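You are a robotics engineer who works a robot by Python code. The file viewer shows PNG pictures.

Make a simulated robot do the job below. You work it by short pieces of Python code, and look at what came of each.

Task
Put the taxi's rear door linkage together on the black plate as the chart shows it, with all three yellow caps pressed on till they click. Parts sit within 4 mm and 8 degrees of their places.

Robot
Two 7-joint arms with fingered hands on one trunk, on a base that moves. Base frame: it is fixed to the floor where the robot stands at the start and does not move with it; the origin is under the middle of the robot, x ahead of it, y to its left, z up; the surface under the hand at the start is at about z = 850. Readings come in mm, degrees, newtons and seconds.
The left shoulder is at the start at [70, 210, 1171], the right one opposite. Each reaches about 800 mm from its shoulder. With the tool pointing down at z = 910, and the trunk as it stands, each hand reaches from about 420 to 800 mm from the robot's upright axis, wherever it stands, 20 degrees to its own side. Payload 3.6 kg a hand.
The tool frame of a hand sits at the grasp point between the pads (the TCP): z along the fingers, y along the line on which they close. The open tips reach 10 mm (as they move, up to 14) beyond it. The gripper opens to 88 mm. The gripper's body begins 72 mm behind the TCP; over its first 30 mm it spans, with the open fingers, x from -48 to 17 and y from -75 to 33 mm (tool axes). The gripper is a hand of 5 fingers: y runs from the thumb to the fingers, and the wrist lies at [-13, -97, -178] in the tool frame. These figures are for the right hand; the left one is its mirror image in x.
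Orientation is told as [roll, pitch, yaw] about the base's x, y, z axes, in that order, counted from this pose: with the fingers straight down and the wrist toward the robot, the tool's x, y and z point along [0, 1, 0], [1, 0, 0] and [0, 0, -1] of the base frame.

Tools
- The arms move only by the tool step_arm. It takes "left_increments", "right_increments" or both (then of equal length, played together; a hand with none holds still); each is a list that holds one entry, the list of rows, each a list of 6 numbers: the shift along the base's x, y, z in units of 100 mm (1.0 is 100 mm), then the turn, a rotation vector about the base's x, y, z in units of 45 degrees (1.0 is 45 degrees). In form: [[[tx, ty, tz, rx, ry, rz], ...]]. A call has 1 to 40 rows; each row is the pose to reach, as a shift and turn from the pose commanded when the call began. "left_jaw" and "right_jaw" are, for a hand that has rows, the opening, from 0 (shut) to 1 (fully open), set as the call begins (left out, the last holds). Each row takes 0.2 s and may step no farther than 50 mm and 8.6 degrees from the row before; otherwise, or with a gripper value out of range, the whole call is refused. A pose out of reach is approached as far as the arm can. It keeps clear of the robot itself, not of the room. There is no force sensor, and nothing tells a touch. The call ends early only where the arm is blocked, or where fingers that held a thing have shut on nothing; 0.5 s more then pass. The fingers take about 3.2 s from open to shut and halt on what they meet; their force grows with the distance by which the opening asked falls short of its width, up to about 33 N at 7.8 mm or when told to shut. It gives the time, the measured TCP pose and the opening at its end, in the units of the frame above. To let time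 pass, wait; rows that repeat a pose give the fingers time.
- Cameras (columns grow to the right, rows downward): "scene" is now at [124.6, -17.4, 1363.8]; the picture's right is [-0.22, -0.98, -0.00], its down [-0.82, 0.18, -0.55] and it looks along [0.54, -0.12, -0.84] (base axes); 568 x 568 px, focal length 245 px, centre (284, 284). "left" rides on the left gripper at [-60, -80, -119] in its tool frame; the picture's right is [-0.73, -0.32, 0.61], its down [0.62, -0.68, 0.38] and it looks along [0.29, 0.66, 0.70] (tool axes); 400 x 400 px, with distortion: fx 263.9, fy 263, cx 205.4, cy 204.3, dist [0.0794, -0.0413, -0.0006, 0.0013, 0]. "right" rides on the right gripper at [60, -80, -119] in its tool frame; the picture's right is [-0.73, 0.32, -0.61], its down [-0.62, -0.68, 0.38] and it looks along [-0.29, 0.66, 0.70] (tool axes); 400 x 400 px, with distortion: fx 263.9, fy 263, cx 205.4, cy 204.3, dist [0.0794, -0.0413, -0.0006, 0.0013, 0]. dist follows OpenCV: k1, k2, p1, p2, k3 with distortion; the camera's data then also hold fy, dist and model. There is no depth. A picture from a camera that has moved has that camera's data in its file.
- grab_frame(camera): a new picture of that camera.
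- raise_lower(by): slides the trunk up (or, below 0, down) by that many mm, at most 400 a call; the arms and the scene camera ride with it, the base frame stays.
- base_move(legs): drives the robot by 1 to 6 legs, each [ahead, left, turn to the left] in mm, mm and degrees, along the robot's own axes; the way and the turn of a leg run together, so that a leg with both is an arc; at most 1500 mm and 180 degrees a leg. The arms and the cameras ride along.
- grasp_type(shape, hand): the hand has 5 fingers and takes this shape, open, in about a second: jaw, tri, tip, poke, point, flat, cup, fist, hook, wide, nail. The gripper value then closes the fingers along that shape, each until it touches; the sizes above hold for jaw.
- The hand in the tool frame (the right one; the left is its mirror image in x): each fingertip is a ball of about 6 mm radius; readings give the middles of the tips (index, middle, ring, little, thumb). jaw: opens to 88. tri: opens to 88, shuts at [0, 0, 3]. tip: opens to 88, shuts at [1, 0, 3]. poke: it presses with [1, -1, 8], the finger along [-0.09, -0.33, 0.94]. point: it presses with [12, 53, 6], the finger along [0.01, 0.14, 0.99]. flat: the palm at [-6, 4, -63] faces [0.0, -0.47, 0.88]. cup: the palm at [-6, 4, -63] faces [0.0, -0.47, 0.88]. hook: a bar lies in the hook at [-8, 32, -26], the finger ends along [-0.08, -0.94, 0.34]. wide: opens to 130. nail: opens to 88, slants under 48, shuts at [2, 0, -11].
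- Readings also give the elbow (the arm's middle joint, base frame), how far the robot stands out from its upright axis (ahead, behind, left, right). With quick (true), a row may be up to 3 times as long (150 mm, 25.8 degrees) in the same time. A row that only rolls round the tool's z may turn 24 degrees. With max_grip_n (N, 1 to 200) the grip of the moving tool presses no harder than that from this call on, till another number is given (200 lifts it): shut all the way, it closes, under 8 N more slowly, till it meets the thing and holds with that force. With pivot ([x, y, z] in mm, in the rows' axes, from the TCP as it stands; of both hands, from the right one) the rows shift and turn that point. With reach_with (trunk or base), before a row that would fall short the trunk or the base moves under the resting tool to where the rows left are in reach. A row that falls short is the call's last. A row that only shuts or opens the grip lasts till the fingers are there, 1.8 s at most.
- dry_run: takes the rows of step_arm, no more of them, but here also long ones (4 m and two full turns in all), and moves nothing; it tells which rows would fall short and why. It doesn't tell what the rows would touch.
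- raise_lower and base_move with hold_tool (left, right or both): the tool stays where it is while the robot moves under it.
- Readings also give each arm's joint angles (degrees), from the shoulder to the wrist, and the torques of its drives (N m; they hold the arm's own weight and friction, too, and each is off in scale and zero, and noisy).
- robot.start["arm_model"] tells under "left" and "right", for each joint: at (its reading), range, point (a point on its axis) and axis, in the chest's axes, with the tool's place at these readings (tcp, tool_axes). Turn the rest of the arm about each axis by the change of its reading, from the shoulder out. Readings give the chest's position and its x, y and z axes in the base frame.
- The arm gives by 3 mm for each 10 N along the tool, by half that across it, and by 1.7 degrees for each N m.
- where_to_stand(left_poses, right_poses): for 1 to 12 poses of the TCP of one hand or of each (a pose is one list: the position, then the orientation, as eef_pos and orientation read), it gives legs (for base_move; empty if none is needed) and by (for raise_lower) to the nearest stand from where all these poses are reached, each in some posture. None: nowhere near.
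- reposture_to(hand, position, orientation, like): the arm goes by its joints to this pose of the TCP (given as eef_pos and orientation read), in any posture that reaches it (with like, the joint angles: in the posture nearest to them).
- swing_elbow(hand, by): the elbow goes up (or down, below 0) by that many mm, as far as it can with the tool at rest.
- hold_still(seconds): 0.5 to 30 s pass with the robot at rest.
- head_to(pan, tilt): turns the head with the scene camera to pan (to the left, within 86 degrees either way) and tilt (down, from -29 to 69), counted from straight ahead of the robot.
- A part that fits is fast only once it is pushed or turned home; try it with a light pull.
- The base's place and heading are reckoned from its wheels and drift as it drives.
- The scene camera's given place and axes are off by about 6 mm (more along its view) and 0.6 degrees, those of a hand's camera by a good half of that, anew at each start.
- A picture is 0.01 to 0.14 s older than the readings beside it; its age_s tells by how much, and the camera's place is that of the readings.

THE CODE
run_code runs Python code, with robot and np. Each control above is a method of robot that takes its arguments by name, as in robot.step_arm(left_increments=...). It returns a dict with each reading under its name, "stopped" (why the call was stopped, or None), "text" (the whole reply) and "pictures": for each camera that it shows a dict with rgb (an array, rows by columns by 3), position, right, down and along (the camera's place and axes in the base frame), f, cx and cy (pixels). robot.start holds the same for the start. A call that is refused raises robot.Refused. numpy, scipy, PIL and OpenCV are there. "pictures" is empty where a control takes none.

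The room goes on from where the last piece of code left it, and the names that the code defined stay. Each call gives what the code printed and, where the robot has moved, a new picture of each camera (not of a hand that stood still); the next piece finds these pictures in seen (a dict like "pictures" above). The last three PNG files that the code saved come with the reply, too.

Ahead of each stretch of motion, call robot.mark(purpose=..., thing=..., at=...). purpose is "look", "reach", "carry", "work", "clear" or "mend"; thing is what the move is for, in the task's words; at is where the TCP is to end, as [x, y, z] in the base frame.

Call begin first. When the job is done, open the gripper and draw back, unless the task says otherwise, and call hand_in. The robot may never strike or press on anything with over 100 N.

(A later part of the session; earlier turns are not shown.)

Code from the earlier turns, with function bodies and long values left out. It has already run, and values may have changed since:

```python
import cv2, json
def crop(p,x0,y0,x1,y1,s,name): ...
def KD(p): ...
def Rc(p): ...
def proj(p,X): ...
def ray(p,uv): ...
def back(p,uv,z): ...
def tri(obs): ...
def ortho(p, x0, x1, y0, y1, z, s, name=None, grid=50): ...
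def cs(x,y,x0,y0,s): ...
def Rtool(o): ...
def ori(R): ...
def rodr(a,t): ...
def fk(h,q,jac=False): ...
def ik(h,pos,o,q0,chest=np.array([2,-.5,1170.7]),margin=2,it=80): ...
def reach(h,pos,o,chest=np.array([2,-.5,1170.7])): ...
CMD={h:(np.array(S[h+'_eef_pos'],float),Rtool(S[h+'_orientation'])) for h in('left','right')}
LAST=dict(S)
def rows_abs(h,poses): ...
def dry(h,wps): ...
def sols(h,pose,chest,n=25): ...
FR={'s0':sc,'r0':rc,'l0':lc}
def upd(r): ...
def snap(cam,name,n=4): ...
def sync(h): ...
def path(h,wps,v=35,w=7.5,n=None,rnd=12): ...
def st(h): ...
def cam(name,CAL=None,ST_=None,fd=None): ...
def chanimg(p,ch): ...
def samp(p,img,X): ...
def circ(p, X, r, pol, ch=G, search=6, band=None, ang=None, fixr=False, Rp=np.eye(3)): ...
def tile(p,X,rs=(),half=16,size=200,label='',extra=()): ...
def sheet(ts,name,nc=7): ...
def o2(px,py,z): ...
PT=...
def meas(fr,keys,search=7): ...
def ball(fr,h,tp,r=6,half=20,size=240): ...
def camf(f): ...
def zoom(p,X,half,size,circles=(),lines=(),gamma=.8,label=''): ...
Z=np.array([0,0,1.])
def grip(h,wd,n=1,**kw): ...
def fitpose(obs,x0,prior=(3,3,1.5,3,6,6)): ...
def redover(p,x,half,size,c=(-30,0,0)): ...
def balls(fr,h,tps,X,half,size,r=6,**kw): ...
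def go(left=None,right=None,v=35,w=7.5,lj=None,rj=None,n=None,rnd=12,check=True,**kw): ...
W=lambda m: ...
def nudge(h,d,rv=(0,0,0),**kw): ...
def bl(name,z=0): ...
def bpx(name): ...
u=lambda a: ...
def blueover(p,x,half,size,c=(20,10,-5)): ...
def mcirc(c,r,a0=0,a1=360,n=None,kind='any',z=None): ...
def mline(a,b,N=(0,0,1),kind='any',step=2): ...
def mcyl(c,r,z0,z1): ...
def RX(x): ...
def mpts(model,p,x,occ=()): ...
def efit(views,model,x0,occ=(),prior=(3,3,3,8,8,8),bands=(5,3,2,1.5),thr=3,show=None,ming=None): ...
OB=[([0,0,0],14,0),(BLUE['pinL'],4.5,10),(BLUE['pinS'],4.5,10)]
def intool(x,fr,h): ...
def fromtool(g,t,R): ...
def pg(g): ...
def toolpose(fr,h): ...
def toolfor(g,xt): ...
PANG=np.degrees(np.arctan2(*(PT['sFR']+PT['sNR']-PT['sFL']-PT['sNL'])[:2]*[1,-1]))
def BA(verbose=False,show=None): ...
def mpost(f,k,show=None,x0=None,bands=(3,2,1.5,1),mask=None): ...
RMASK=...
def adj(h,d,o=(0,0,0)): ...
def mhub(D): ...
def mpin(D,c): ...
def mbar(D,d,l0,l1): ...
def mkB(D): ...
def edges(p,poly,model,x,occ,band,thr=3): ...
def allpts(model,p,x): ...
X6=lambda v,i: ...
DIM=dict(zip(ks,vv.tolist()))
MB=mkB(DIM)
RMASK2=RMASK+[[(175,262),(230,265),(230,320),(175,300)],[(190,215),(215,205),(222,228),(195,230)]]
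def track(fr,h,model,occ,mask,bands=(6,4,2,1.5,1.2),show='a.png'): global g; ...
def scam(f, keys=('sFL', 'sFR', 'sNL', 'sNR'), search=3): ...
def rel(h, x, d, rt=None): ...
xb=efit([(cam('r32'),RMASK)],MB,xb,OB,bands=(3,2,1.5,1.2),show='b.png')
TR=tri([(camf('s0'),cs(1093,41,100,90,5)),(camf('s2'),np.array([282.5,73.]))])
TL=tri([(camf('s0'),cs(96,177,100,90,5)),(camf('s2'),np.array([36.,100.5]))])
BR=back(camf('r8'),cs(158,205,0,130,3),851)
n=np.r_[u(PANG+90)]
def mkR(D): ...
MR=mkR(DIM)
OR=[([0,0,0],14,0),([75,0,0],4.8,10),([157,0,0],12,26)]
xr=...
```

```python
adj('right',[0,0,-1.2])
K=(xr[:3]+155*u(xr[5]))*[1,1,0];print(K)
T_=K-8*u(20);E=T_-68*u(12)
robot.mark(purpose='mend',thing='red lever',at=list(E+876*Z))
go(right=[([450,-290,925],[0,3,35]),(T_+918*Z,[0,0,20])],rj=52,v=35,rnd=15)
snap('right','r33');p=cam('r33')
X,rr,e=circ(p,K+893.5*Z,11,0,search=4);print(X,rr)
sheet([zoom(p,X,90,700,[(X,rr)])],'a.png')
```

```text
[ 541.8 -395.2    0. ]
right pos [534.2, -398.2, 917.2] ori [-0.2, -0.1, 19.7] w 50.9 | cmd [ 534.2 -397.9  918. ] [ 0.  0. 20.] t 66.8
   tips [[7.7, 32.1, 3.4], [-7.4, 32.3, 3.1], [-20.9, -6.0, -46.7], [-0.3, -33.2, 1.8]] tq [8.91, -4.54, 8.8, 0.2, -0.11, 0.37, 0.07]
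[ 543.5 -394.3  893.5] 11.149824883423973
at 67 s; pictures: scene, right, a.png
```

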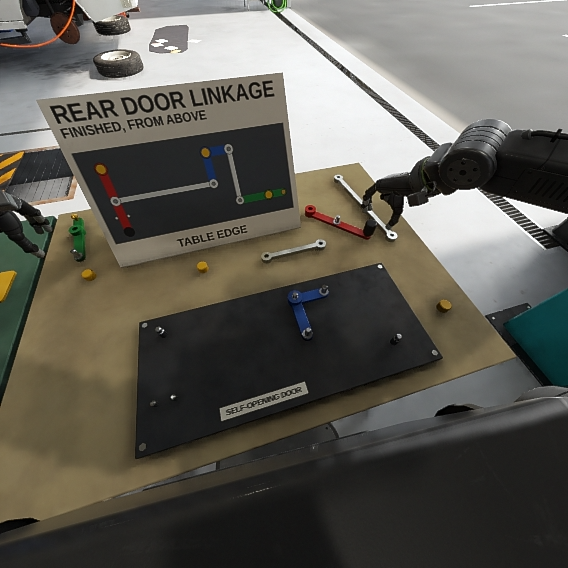

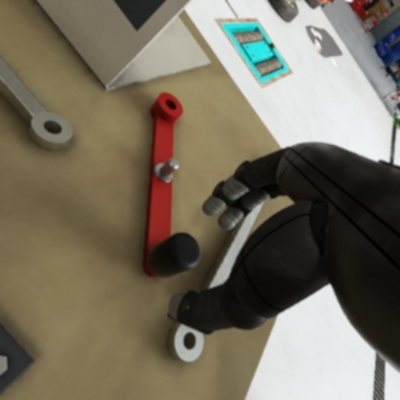

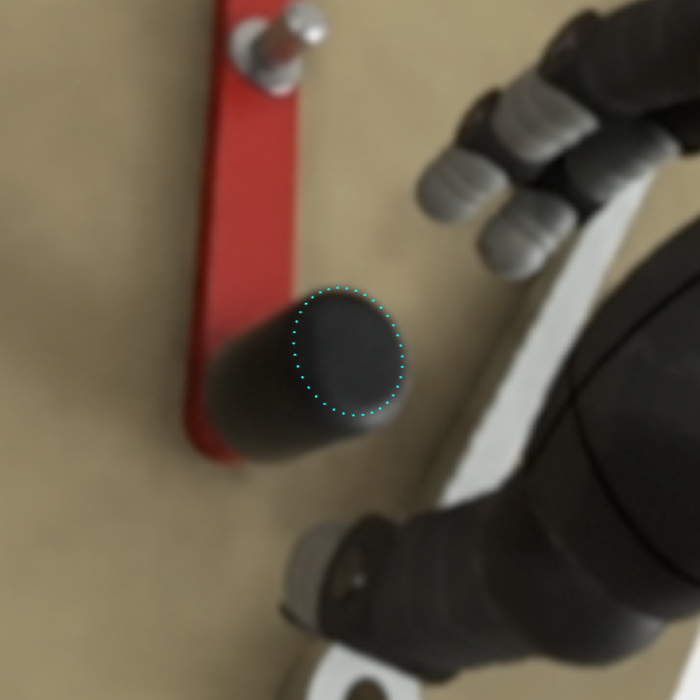

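```python
go(right=[(T_+875.5*Z,[0,0,20]),(E+875.5*Z,[0,0,18])],v=16,rnd=2)
snap('right','r34');p=cam('r34')
def blob(p,ch,thr,near=None):
    im=chanimg(p,ch);n,lab,stt,cen=cv2.connectedComponentsWithStats((im>thr).astype(np.uint8));return [(stt[i],cen[i]) for i in range(1,n) if stt[i][4]>20]
crop(FR['r34'],100,50,320,330,3,'a.png')
```

```text
right pos [468.0, -411.0, 876.4] ori [-0.1, 0.2, 17.9] w 53.0 | cmd [ 467.7 -412.   875.5] [ 0.  0. 18.] t 69.3
   tips [[6.7, 32.1, 3.8], [-7.4, 32.3, 3.1], [-20.9, -6.0, -46.7], [-0.3, -33.2, 1.8]] tq [6.59, -4.37, 7.62, 0.46, -0.07, 0.24, 0.05]
at 69 s; pictures: scene, right, a.png
```

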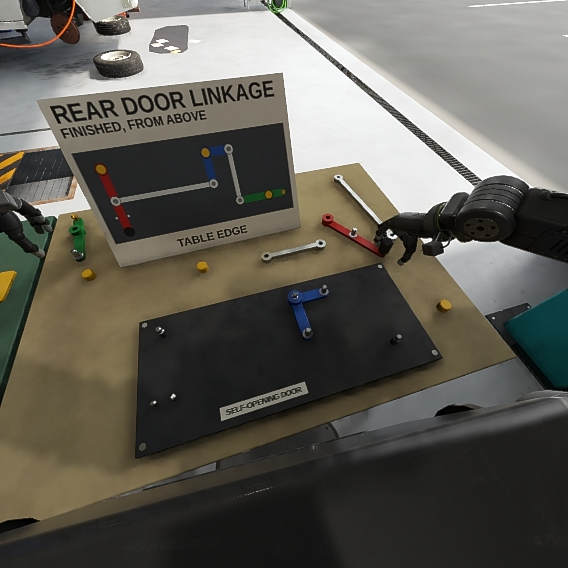

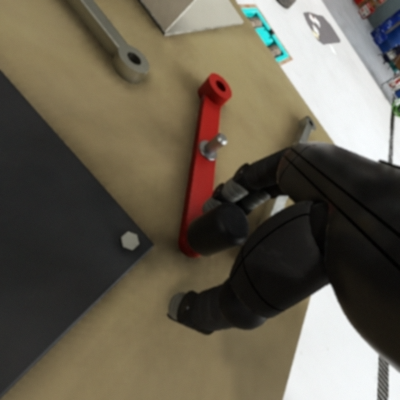

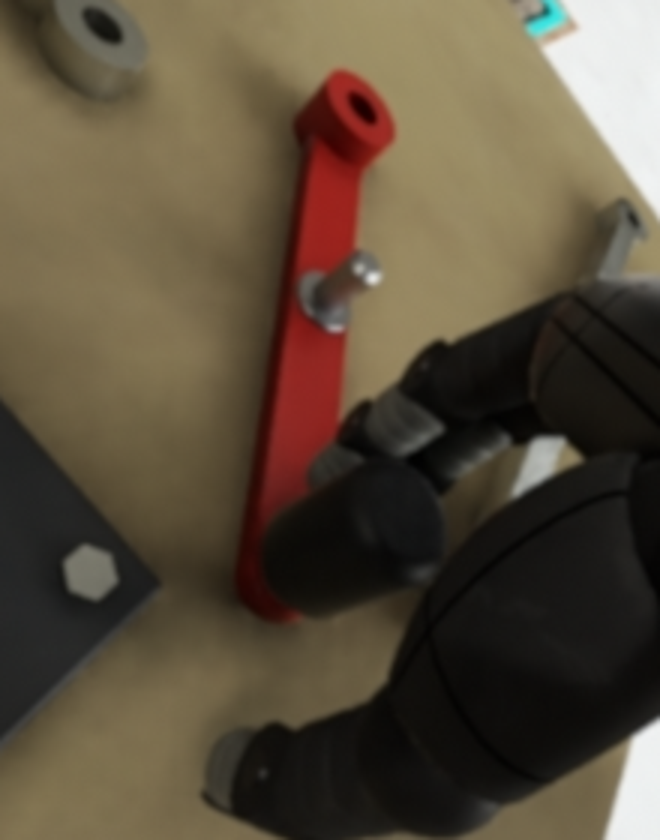

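```python
H=back(p,cs(363,107,100,50,3),868.2);Pn=back(p,cs(367,266,100,50,3),878.2);d=Pn-H
xr=efit([(p,RMASK)],MR[:-1],np.r_[H,0,0,np.degrees(np.arctan2(d[1],d[0]))],OR,prior=(3,3,.1,.2,.2,5),bands=(3,2,1.5,1.2))
yaw=xr[5]+180;T_=xr[:3]*[1,1,0]-.5*u(yaw);print(T_+56*u(yaw)+13*u(yaw+90))
c=CMD['right'][0]
robot.mark(purpose='mend',thing='red lever',at=list(T_+864*Z))
go(right=[(c+8*u(18)+4*Z,[0,0,18]),(c+10*u(18)+36*Z,[0,0,20]),(T_-55*u(yaw)+912*Z,[0,6,34]),(T_+888*Z,[0,8,yaw])],v=22,rnd=4)
snap('right','r35');snap('scene','s35')
xr=efit([(cam('r35'),RMASK)],MR[:-1],xr,OR,bands=(3,2,1.5,1.2),show='a.png');pg(intool(xr,'r35','right'));print(toolpose('r35','right')[0])
```

```text
fit [608.97, -315.48, 868.19, -0.04, 0.15, -144.02] n 326 med px 0.18
[ 646.2 -272.4    0. ]
right pos [607.8, -316.4, 887.9] ori [-0.1, 8.0, 35.7] w 51.2 | cmd [ 608.6 -315.8  888. ] [-0.  8. 36.] t 72.1
   tips [[8.0, 31.9, 2.7], [-7.4, 32.3, 3.1], [-20.9, -6.0, -46.7], [-0.3, -33.2, 1.8]] tq [14.3, -2.91, 8.2, -0.42, -0.05, 0.36, 0.09]
fit [607.24, -316.15, 869.71, 0.22, -0.56, -144.3] n 236 med px 0.22
in tool [-0.45, 2.16, 18.43] [0.08, 7.55, -179.99]
[ 607.3 -315.5  888.3]
at 72 s; pictures: scene, right, a.png
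```

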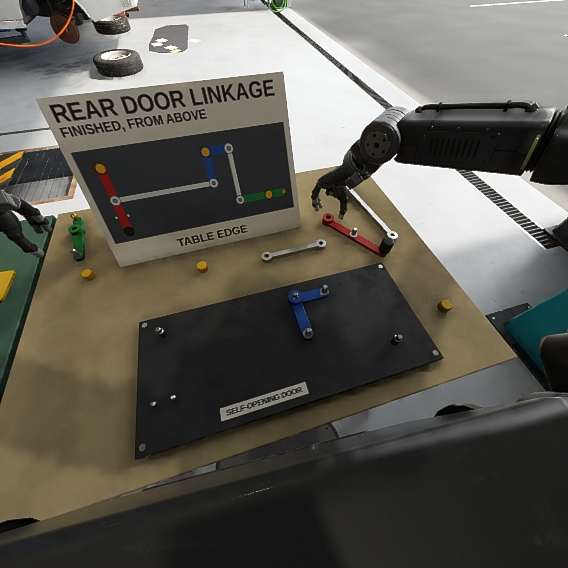

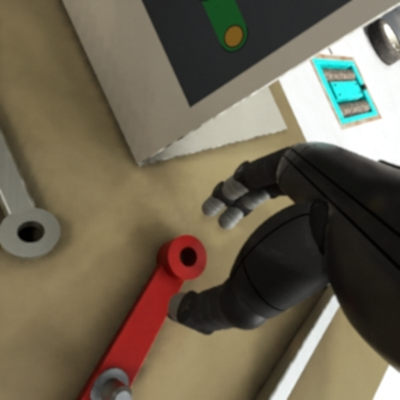

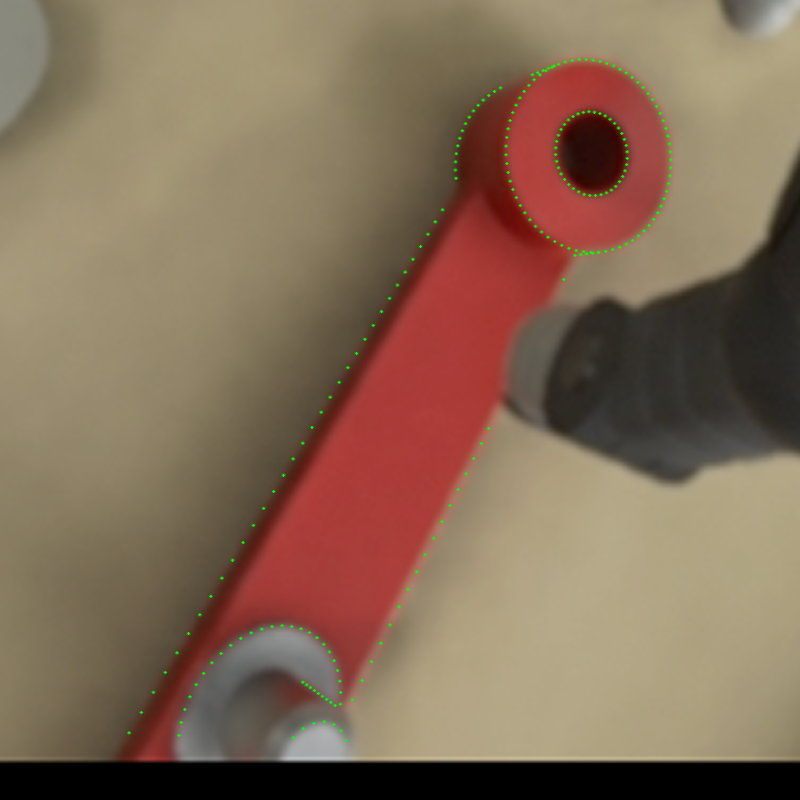

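```python
DR=dict(DIM,bw=9.0);MR=mkR(DR)
xr=efit([(cam('r35'),RMASK)],MR[:-1],xr,OR,bands=(2,1.5,1.2))
t,R=toolpose('r35','right');H=back(cam('r35'),proj(cam('r35'),xr[:3]),868.7);print(H)
c=CMD['right'][0];T_=(c+(H-t)+.3*u(yaw))*[1,1,0];yaw=xr[5]+180+.3
go(right=[(T_+864.5*Z,[0,7,yaw])],n=7,rj=34)
snap('right','r36')
xr=efit([(cam('r36'),RMASK2)],MR[:-1],xr,OR,bands=(3,2,1.5,1.2),show='a.png');g=intool(xr,'r36','right');pg(g)
def tipsin(g,h): 
    T=np.array(LAST[h+'_fingertips'])[[0,1,4]];print('tips in part',np.round((T-g[0])@g[1],1).tolist())
tipsin(g,'right')
```

```text
fit [607.24, -316.09, 869.73, 1.18, -1.12, -144.34] n 236 med px 0.29
[ 607.9 -316.2  868.7]
right pos [608.7, -316.5, 864.3] ori [-0.2, 7.2, 35.7] w 34.7 | cmd [ 609.3 -316.3  864.5] [-0.  7. 36.] t 73.7
   tips [[7.8, 23.4, 3.3], [-6.9, 23.6, 2.8], [-21.3, -5.3, -46.6], [0.1, -23.3, 2.2]] tq [13.45, -2.56, 7.98, -0.37, -0.06, 0.26, 0.07]
fit [607.34, -315.78, 868.93, 0.26, -2.4, -145.2] n 168 med px 0.20
in tool [1.24, -1.53, -4.47] [-0.06, 4.91, 179.1]
tips in part [[-24.1, -6.9, -9.9], [-24.5, 7.8, -9.4], [22.2, 1.5, -4.8]]
at 74 s; pictures: scene, right, a.png
```

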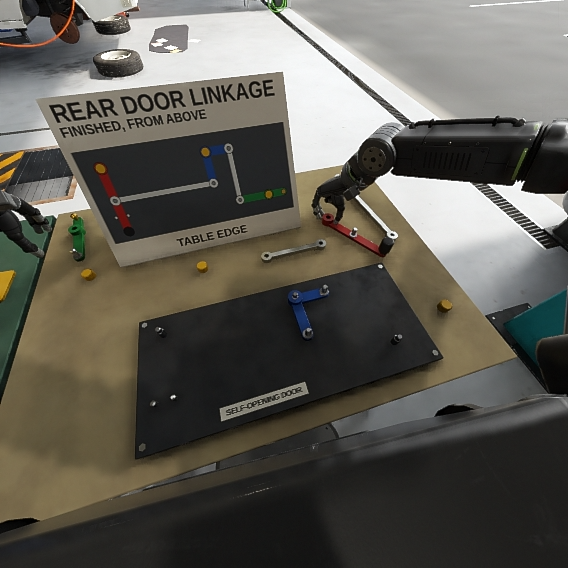

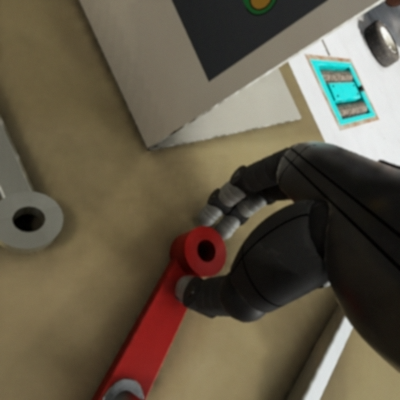

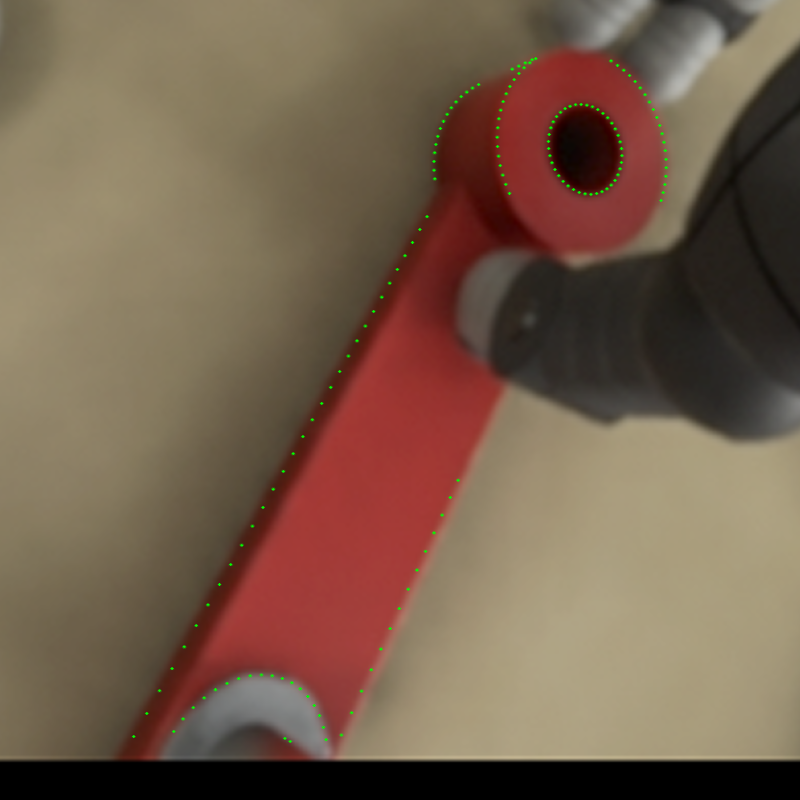

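```python
MR=mhub(DIM)+[mcirc([0,0,-17.2],14.06,45,315,n=54,kind='front')]+mpin(DIM,[75,0,0])+mbar(dict(DIM,bw=9.8),[1,0,0],14.1,140)[::2]
c,Rr=CMD['right'];c=c+Rr@[.8,-.8,0]*np.array([1,1,0])
def hold_rows(h,pose,n,jaw=None,**kw):
    a={h+'_increments':[rows_abs(h,[pose]*n)]}
    if jaw is not None:a[h+'_jaw']=jaw/88
    r=upd(robot.step_arm(**a,**kw));CMD[h]=pose
    if r['stopped']:sync(h)
    st(h);print('   tips',np.array(LAST[h+'_fingertips'])[[0,1,2,4]].tolist(),'tq',LAST[h+'_joint torques'])
hold_rows('right',(c,Rr),5,0,max_grip_n=11)
xr=track('r37','right',MR,OR,RMASK2,bands=(3,2,1.5,1.2),show=None);tipsin(g,'right');snap('scene','s37')
robot.mark(purpose='carry',thing='red lever',at=list(PT['rpost']*[1,1,0]+875*Z))
nudge('right',[-4,-3,22],n=5)
xr=track('r38','right',MR,OR,RMASK2);tipsin(g,'right');snap('scene','s38')
sheet([cv2.resize(FR[f]['rgb'][180:280,310:410],None,fx=8,fy=8,interpolation=cv2.INTER_CUBIC) for f in('s37','s38')],'b.png')
```

```text
right pos [607.6, -316.2, 865.2] ori [-0.1, 7.4, 35.6] w 21.5 | cmd [ 608.2 -316.1  864.5] [-0.  7. 36.] t 75.2
   tips [[7.6, 15.6, 2.9], [-7.6, 14.7, 3.1], [-21.2, -5.7, -49.9], [-0.2, -18.2, 1.5]] tq [12.75, -2.02, 7.52, -0.16, -0.06, 0.52, 0.06]
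fit [606.5, -316.32, 869.47, -0.49, -0.64, -144.53] n 140 med px 0.16
in tool [0.12, -0.58, -3.84] [-0.76, 6.81, 179.82]
tips in part [[-15.2, -7.4, -8.7], [-14.4, 7.8, -8.6], [18.1, 0.4, -3.2]]
right pos [604.7, -318.6, 886.2] ori [-0.2, 7.0, 35.6] w 20.4 | cmd [ 604.2 -319.1  886.5] [-0.  7. 36.] t 76.6
   tips [[7.4, 17.0, 3.5], [-7.6, 14.7, 3.1], [-21.2, -4.2, -55.3], [0.1, -17.6, 1.7]] tq [15.44, -1.71, 9.4, -0.25, 0.04, 0.27, 0.08]
fit [601.43, -318.72, 888.7, 5.55, 5.66, -140.92] n 135 med px 0.23
in tool [1.44, -1.43, -1.79] [5.78, 12.74, -176.54]
tips in part [[-17.1, -5.8, -8.8], [-14.1, 9.1, -9.2], [16.6, 0.4, 0.1]]
at 77 s; pictures: scene, right, a.png, b.png
```

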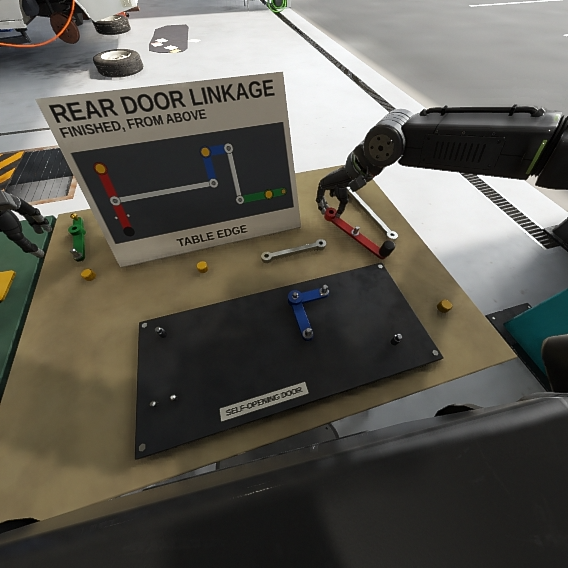

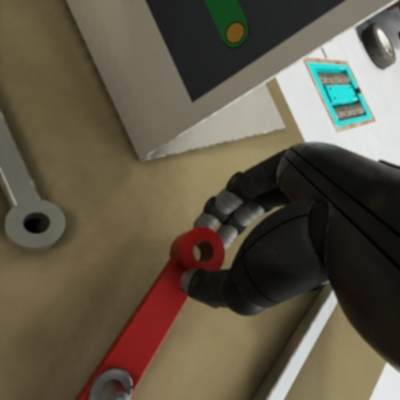

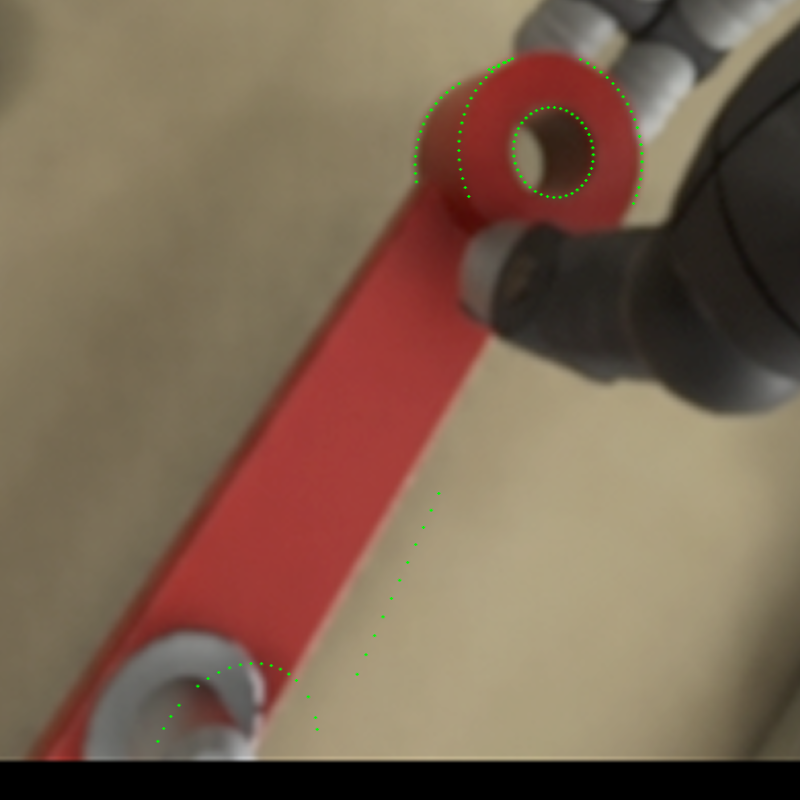

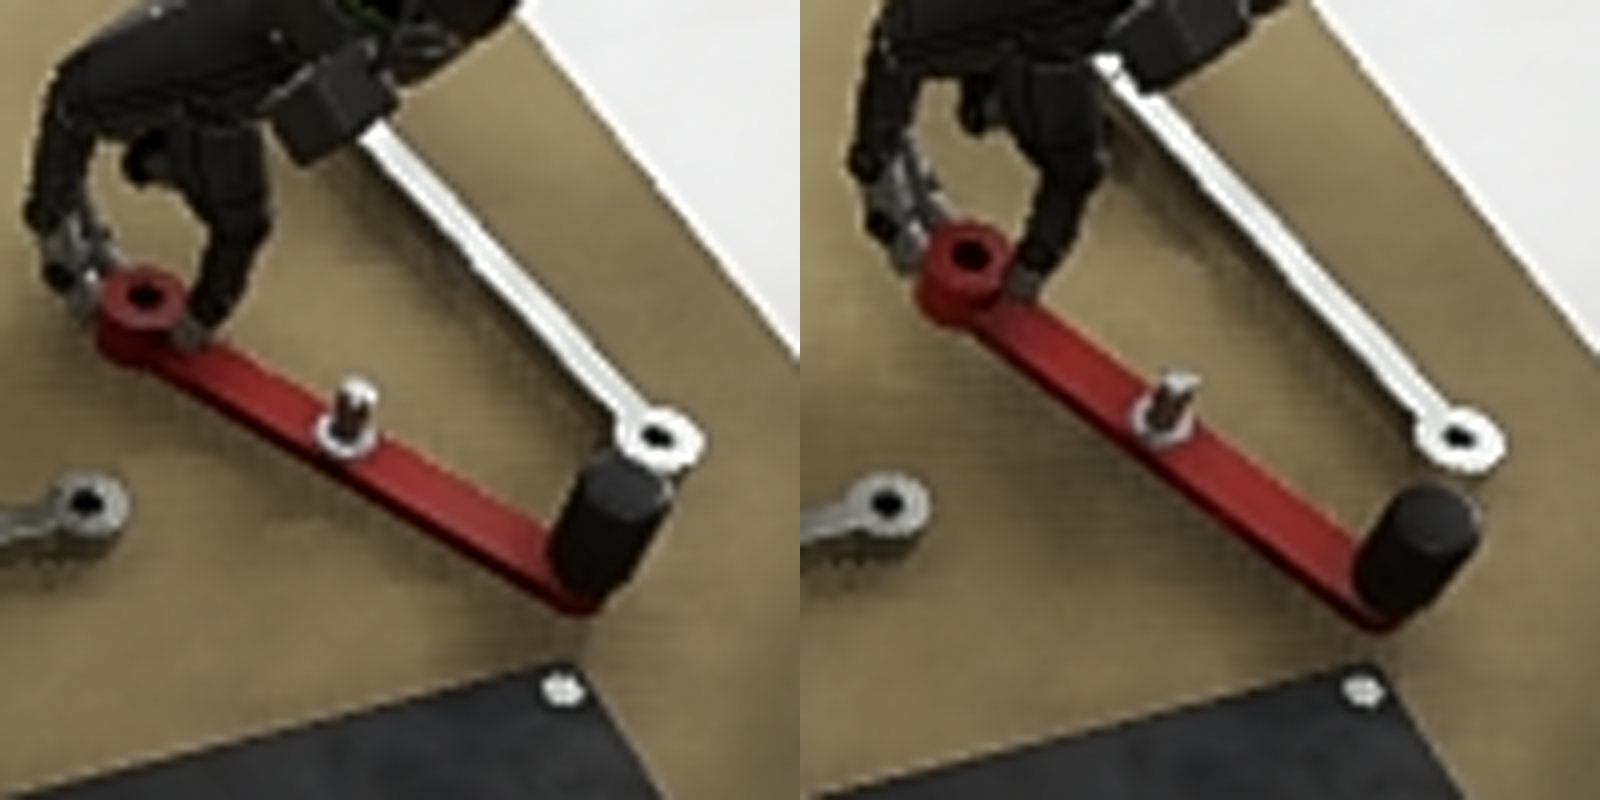

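```python
robot.mark(purpose='mend',thing='red lever',at=list(CMD['right'][0]-21*Z))
nudge('right',[0,0,-20],n=4)
hold_rows('right',CMD['right'],3,33)
snap('right','r39');p=cam('r39');t,R=toolpose('r39','right')
H,rr,e=circ(p,np.r_[t[:2],868.8],6.1,1,[1,0,0],search=5);print(H,rr,R.T@(H-t))
crop(FR['r39'],60,180,300,400,4,'a.png')
```

```text
right pos [603.9, -319.8, 867.2] ori [-0.2, 7.3, 35.7] w 20.4 | cmd [ 604.2 -319.1  866.5] [-0.  7. 36.] t 77.8
   tips [[7.5, 15.5, 3.8], [-7.6, 14.7, 3.1], [-22.2, -5.2, -55.5], [-1.1, -16.9, 1.5]] tq [14.19, -2.62, 8.66, -0.2, -0.03, 0.38, 0.13]
right pos [603.8, -319.7, 867.5] ori [-0.2, 7.3, 35.7] w 33.1 | cmd [ 604.2 -319.1  866.5] [-0.  7. 36.] t 79.4
   tips [[8.1, 23.1, 4.8], [-6.6, 22.7, 3.4], [-20.7, -5.9, -47.1], [0.2, -23.1, 2.2]] tq [14.38, -1.96, 8.48, -0.15, -0.02, 0.31, 0.07]
[ 603.2 -318.7  868.8] 6.0661404932490335 [ 0.7  0.6 -1.3]
at 79 s; pictures: scene, right, a.png
```

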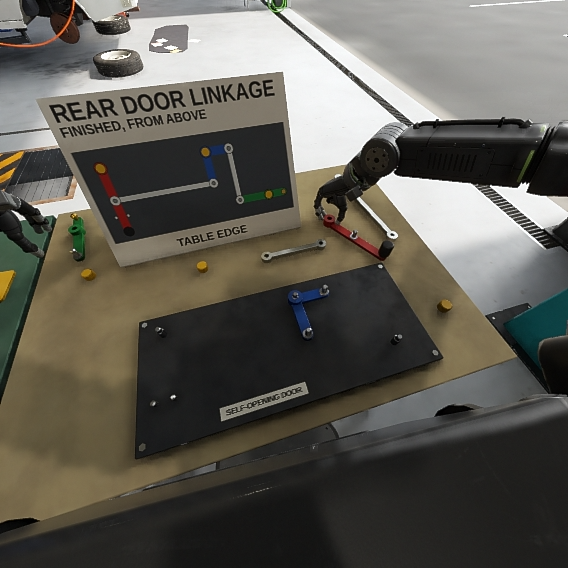

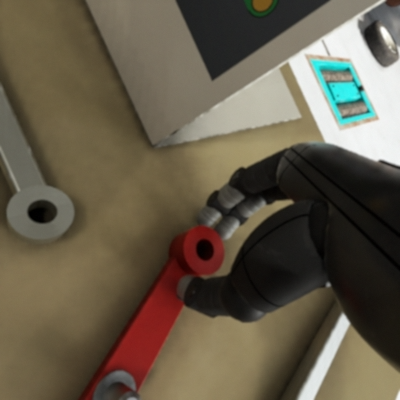

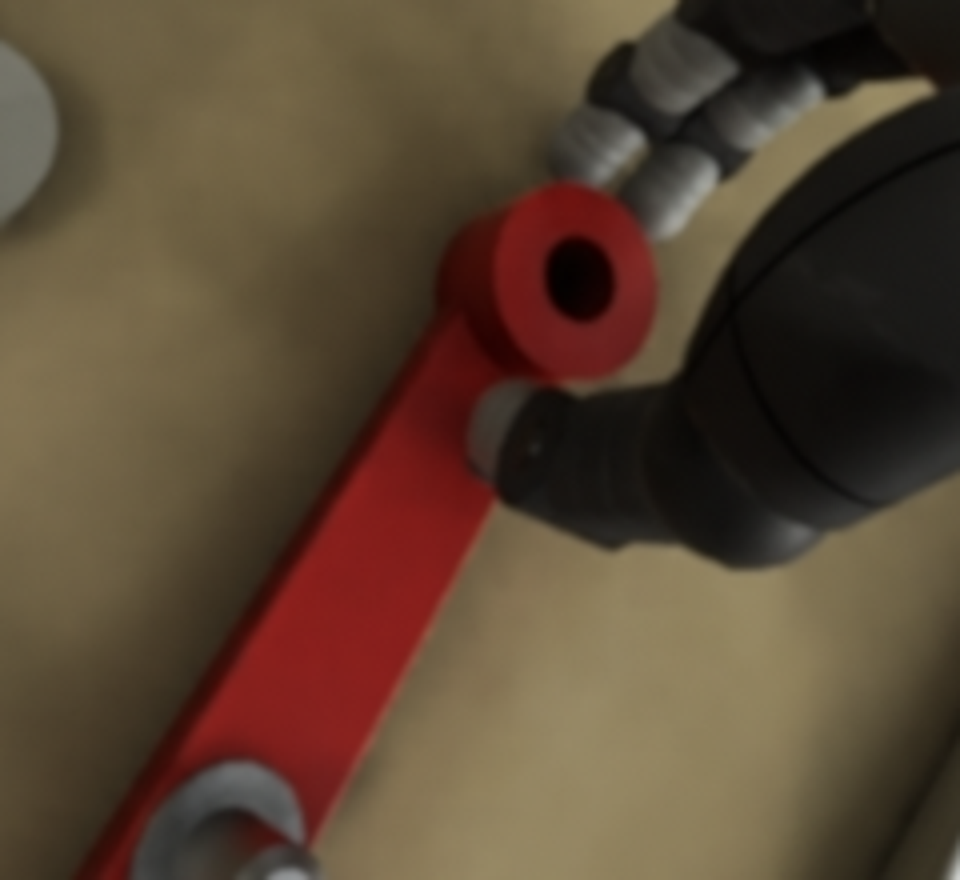

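```python
c,Rr=CMD['right']
hold_rows('right',(c+Rr@[.4,0,0]-4.3*Z,Rr),1)
grip('right',0,max_grip_n=200)
snap('right','r40');snap('scene','s40')
def rfit(fr,sf,x0,show='a.png',bands=(5,3,2,1.5,1.2),keys=('sFL','sFR','sNL','sNR')):
    global g
    q=scam(sf,keys);x=efit([(cam(fr),RMASK2),q],MR+[mcyl([155,0,0],11.3,-6,22),mcirc([155,0,26],11,kind='back')],x0,OR,bands=bands,show=show);g=intool(x,fr,'right');pg(g);tipsin(g,'right');return x
xr=rfit('r40','s40',np.r_[H,0,0,-144.8],show='b.png')
robot.mark(purpose='carry',thing='red lever',at=list(PT['rpost']*[1,1,0]+875*Z))
nudge('right',[0,0,24],n=5)
snap('right','r41');snap('scene','s41')
xr=rfit('r41','s41',fromtool(g,*toolpose('r41','right'))+[0,0,0,0,1.5,0],bands=(8,5,3,2,1.5,1.2))
```

```text
right pos [604.3, -318.9, 863.9] ori [-0.2, 7.3, 35.7] w 33.2 | cmd [ 604.  -318.8  862.2] [-0.  7. 36.] t 79.9
   tips [[8.1, 23.1, 4.8], [-6.6, 22.7, 3.4], [-20.6, -6.2, -46.1], [0.2, -23.1, 2.2]] tq [11.59, -2.41, 6.64, -0.14, -0.01, 0.02, 0.02]
right pos [604.4, -318.2, 867.1] ori [-0.3, 6.8, 35.5] w 10.5 | cmd [ 604.  -318.8  862.2] [-0.  7. 36.] t 82.1
[[11.4, 16.7, 2.8], [-6.8, 13.8, 2.6], [-20.8, -5.8, -51.7], [-29.7, -7.5, -55.8], [-2.9, -13.3, 3.1]] [9.44, -2.44, 4.31, 0.77, 0.11, -0.2, 0.05]
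s40 reg [0.08, 0.01, -0.02, -0.0, -0.04, 0.01, -0.01, -0.02]
fit [602.76, -313.27, 869.18, -0.4, -0.27, -143.84] n 485 med px 0.22
in tool [5.16, 0.41, -3.05] [-0.73, 6.51, -179.33]
tips in part [[-15.6, -6.0, -7.7], [-12.5, 12.2, -7.0], [14.4, 8.0, -4.4]]
right pos [603.6, -318.0, 885.6] ori [-0.3, 7.1, 35.8] w 9.1 | cmd [ 604.  -318.8  886.2] [-0.  7. 36.] t 83.6
   tips [[10.3, 21.7, 4.7], [-8.1, -0.3, -4.5], [-20.9, -4.1, -54.6], [-1.4, -7.7, 1.0]] tq [14.55, -2.78, 9.18, -0.33, -0.06, 0.42, 0.11]
s41 reg [-0.02, -0.01, 0.06, 0.06, 0.01, 0.01, -0.03, -0.06]
fit [602.52, -308.02, 885.49, 29.16, 4.66, -142.33] n 546 med px 0.21
in tool [9.02, 5.56, 0.67] [29.09, 11.82, -178.05]
tips in part [[-15.0, -4.2, -6.0], [5.2, 17.9, -2.6], [13.4, 9.9, -2.7]]
at 84 s; pictures: scene, right, b.png, a.png
```

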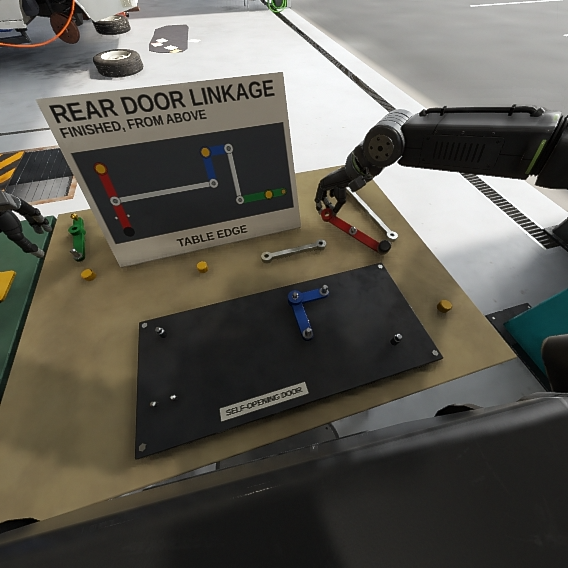

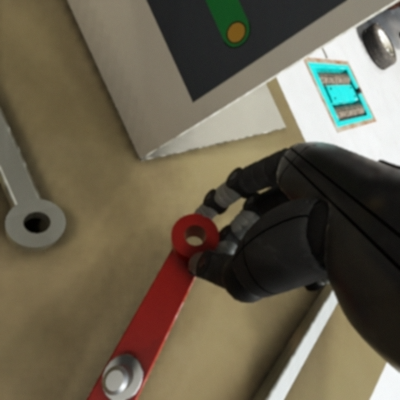

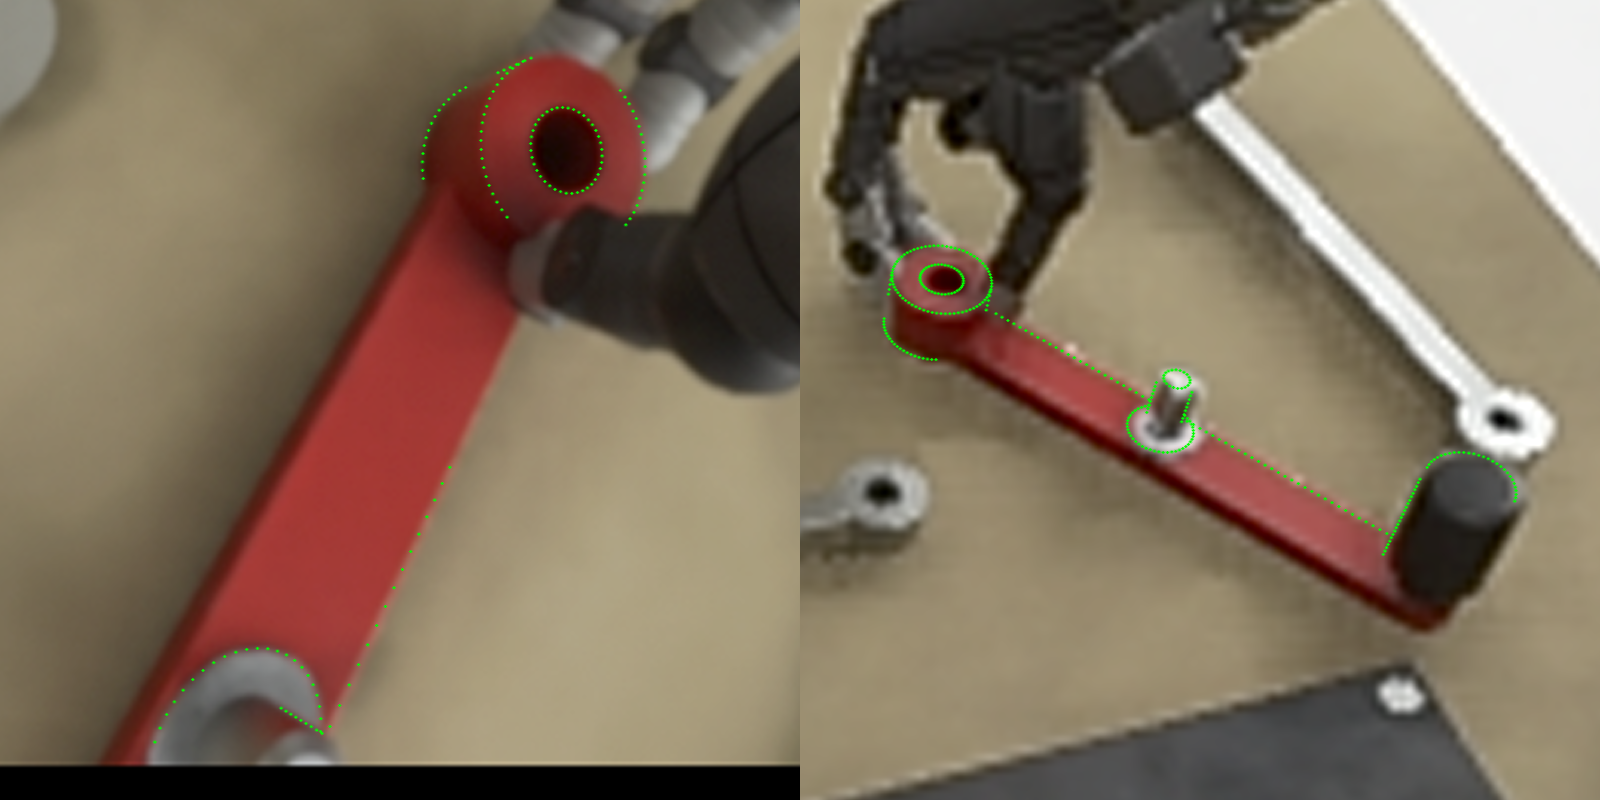

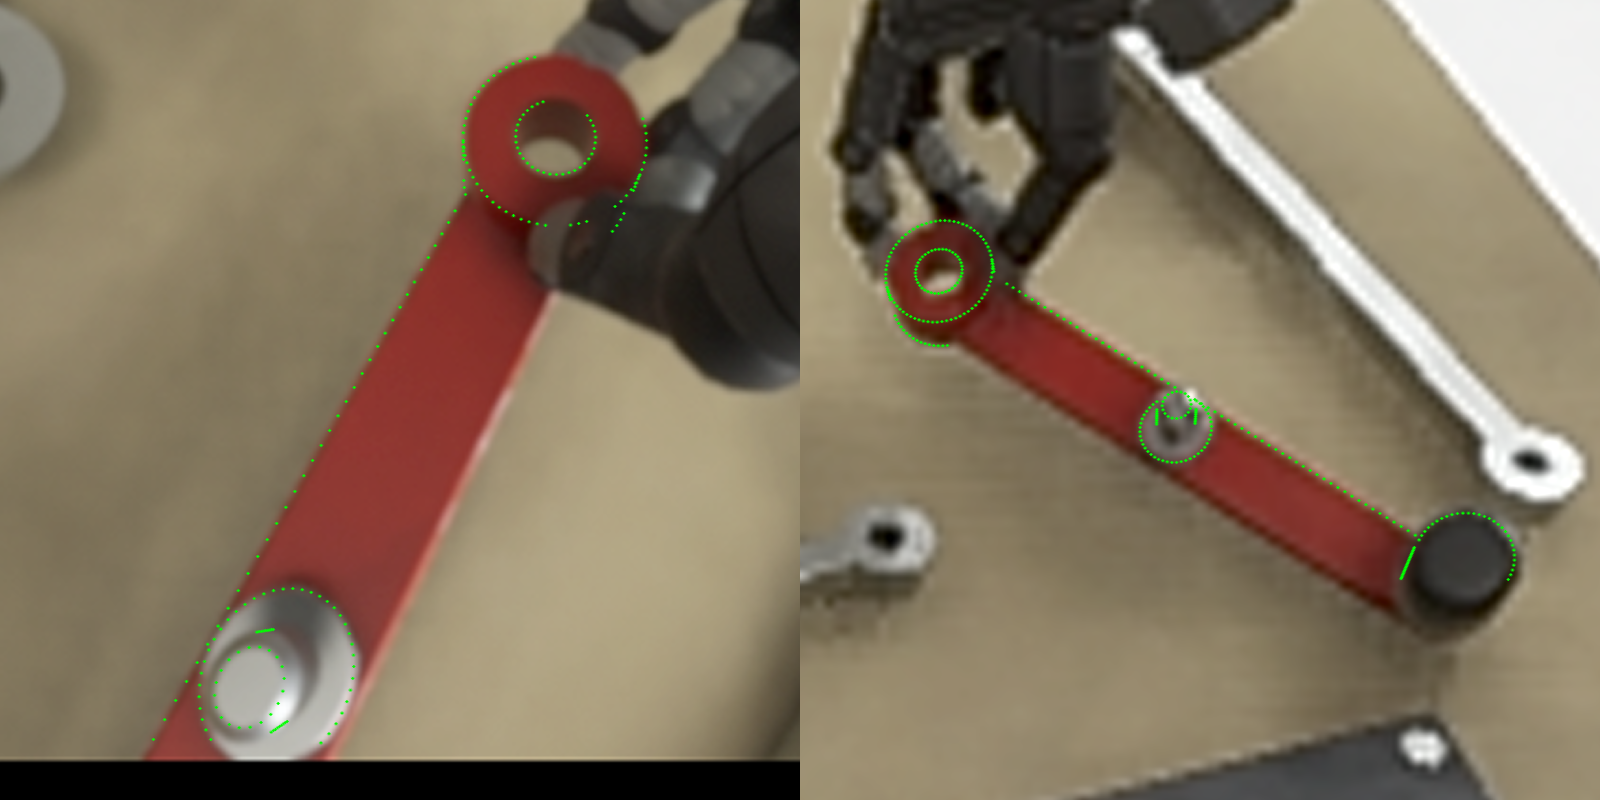

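```python
robot.mark(purpose='mend',thing='red lever',at=list(CMD['right'][0]-16*Z))
go(right=[rel('right',xr,[0,0,-13.5],[12,4.66,xr[5]])],n=4,max_grip_n=6)
hold_rows('right',CMD['right'],2,50)
snap('right','r42');snap('scene','s42')
crop(FR['s42'],300,170,410,280,8,'a.png')
```

```text
right pos [604.4, -318.1, 870.7] ori [16.9, 7.4, 39.3] w 12.6 | cmd [ 604.1 -318.6  869.9] [17.2  7.  39.5] t 85.0
   tips [[9.5, 25.9, 4.5], [-8.4, 4.1, -0.7], [-21.0, -2.3, -53.9], [2.1, -6.5, 1.9]] tq [15.97, -1.16, 8.47, 0.13, 0.16, 0.28, 0.12]
right pos [604.6, -318.3, 870.4] ori [17.2, 7.0, 39.4] w 49.4 | cmd [ 604.1 -318.6  869.9] [17.2  7.  39.5] t 86.6
   tips [[7.4, 30.5, 2.3], [-7.5, 29.5, 2.6], [-21.4, -5.9, -46.4], [-0.3, -32.6, 1.6]] tq [14.97, -0.66, 8.37, -0.02, 0.16, 0.22, 0.07]
at 87 s; pictures: scene, right, a.png
```

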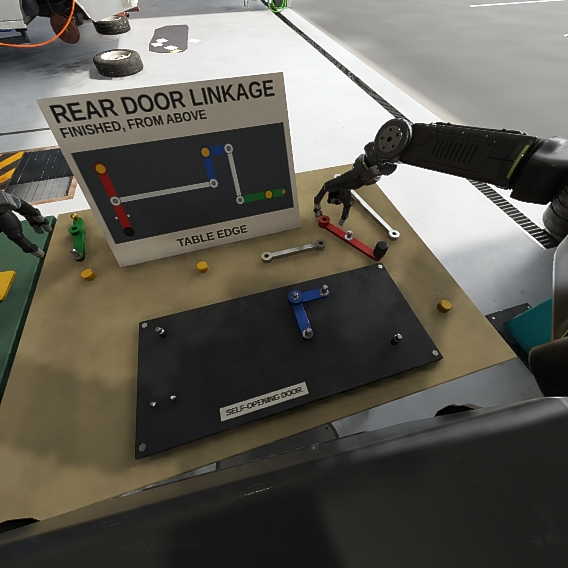

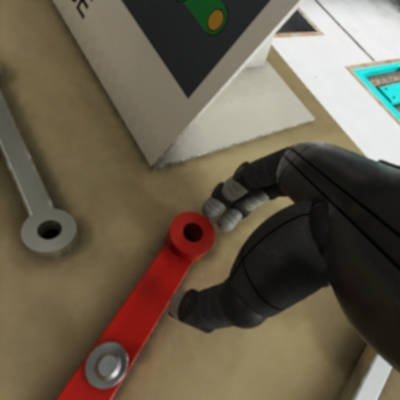

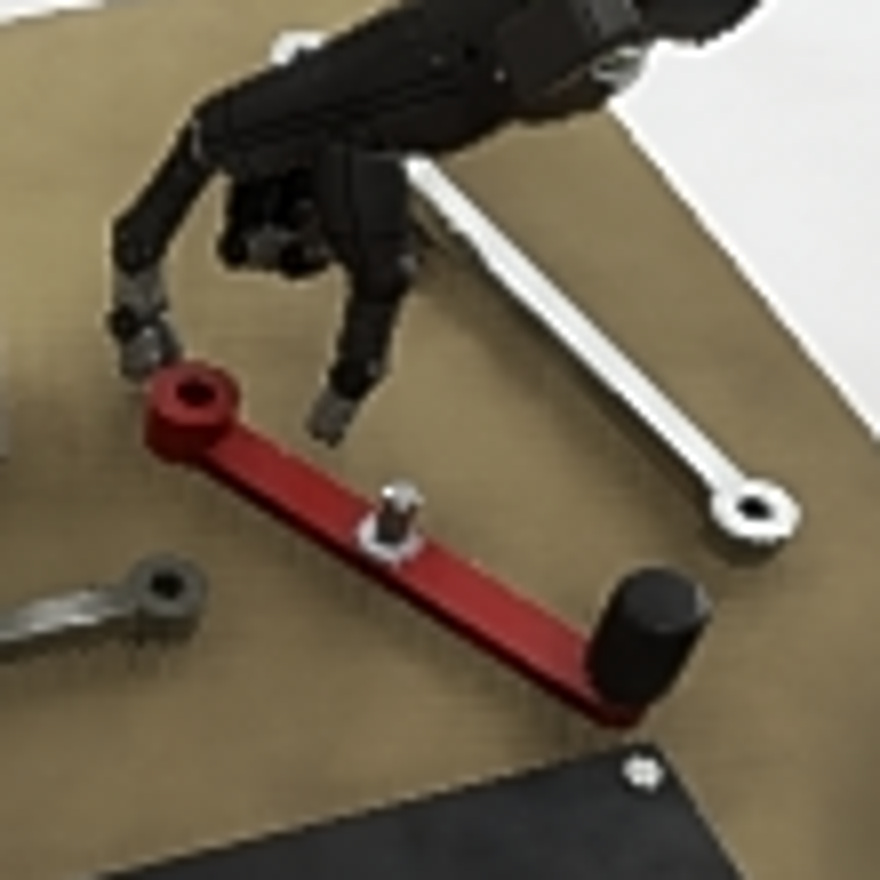

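```python
p=cam('r42');H,rr,e=circ(p,back(p,np.array([193,232.5]),868.8),6.1,1,[1,0,0],search=3);Pn=back(p,np.array([108.5,366]),878.8);d=Pn-H
MRK=MR+[mcyl([155,0,0],11.3,-6,22),mcirc([155,0,26],11,kind='back')]
q=scam('s42');xr=efit([(p,RMASK),q],MRK,np.r_[H,0,0,np.degrees(np.arctan2(d[1],d[0]))],OR,bands=(3,2,1.5,1.2),show='a.png')
print('corner',back(cam('r34'),cs(161,583,100,50,3),861.5))
for k in('lgN','lgF','shL','shR'): print(k,circ(q,PT[k],4.8,1,search=6)[0]-PT[k])
K=(xr[:3]+155*u(xr[5]))*[1,1,0];yaw=xr[5]+270;print(K,yaw)
PT['stL']=tri([(camf('r23'),np.array([189.,119])),(cam('r24'),np.array([208.,97])),(camf('r21'),np.array([75,77.5])),(camf('s2'),proj(FR['s2'],[850-881/1.5,380-435/1.5,865]))]);PT['stR']=tri([(camf('r23'),np.array([162.,122.5])),(cam('r24'),np.array([180.,97])),(camf('r21'),np.array([61,105.])),(camf('s2'),proj(FR['s2'],[850-878/1.5,380-481/1.5,865]))]);print(PT['stL'],PT['stR']);PT['stL']=PT['stL'][0];PT['stR']=PT['stR'][0]
c=CMD['right'][0]
dry('right',[(c+45*Z,[0,0,50]),(K+915*Z,[0,0,yaw]),(K+882*Z,[0,0,yaw]),([431,-356,897],[-5,0,107]),([431,-356,930],[-5,0,107]),([498,-336,930],[-4,-3,107]),([498,-336,863],[-4,-3,107]),([498,-336,910],[-4,-3,107]),([296,63,910],[0,-3,94]),([296,63,870],[0,-3,94])])
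```

```text
s42 reg [0.03, -0.01, 0.02, 0.03, -0.02, 0.02, -0.02, -0.05]
fit [603.4, -304.98, 869.01, 0.7, 0.12, -146.47] n 596 med px 0.20
corner [ 452.4 -390.3  861.5]
lgN [ 3.1 -6.3  0. ]
lgF [2.  2.3 0. ]
shL [-0.1  0.2  0. ]
shR [-0.3  0.3  0. ]
[ 474.2 -390.6    0. ] 123.53077419729775
(array([265.6,  74.8, 873.8]), [array([ 0. , -0.1]), array([-0.3, -0.6]), array([0.6, 1. ]), array([-0.3,  0.1])]) (array([267.8,  46.1, 872.5]), [array([ 0. , -0.6]), array([-0.1,  0.2]), array([0.6, 0.6]), array([-0.1,  0.1])])
every row is in reach
at 87 s; pictures: scene, a.png
```

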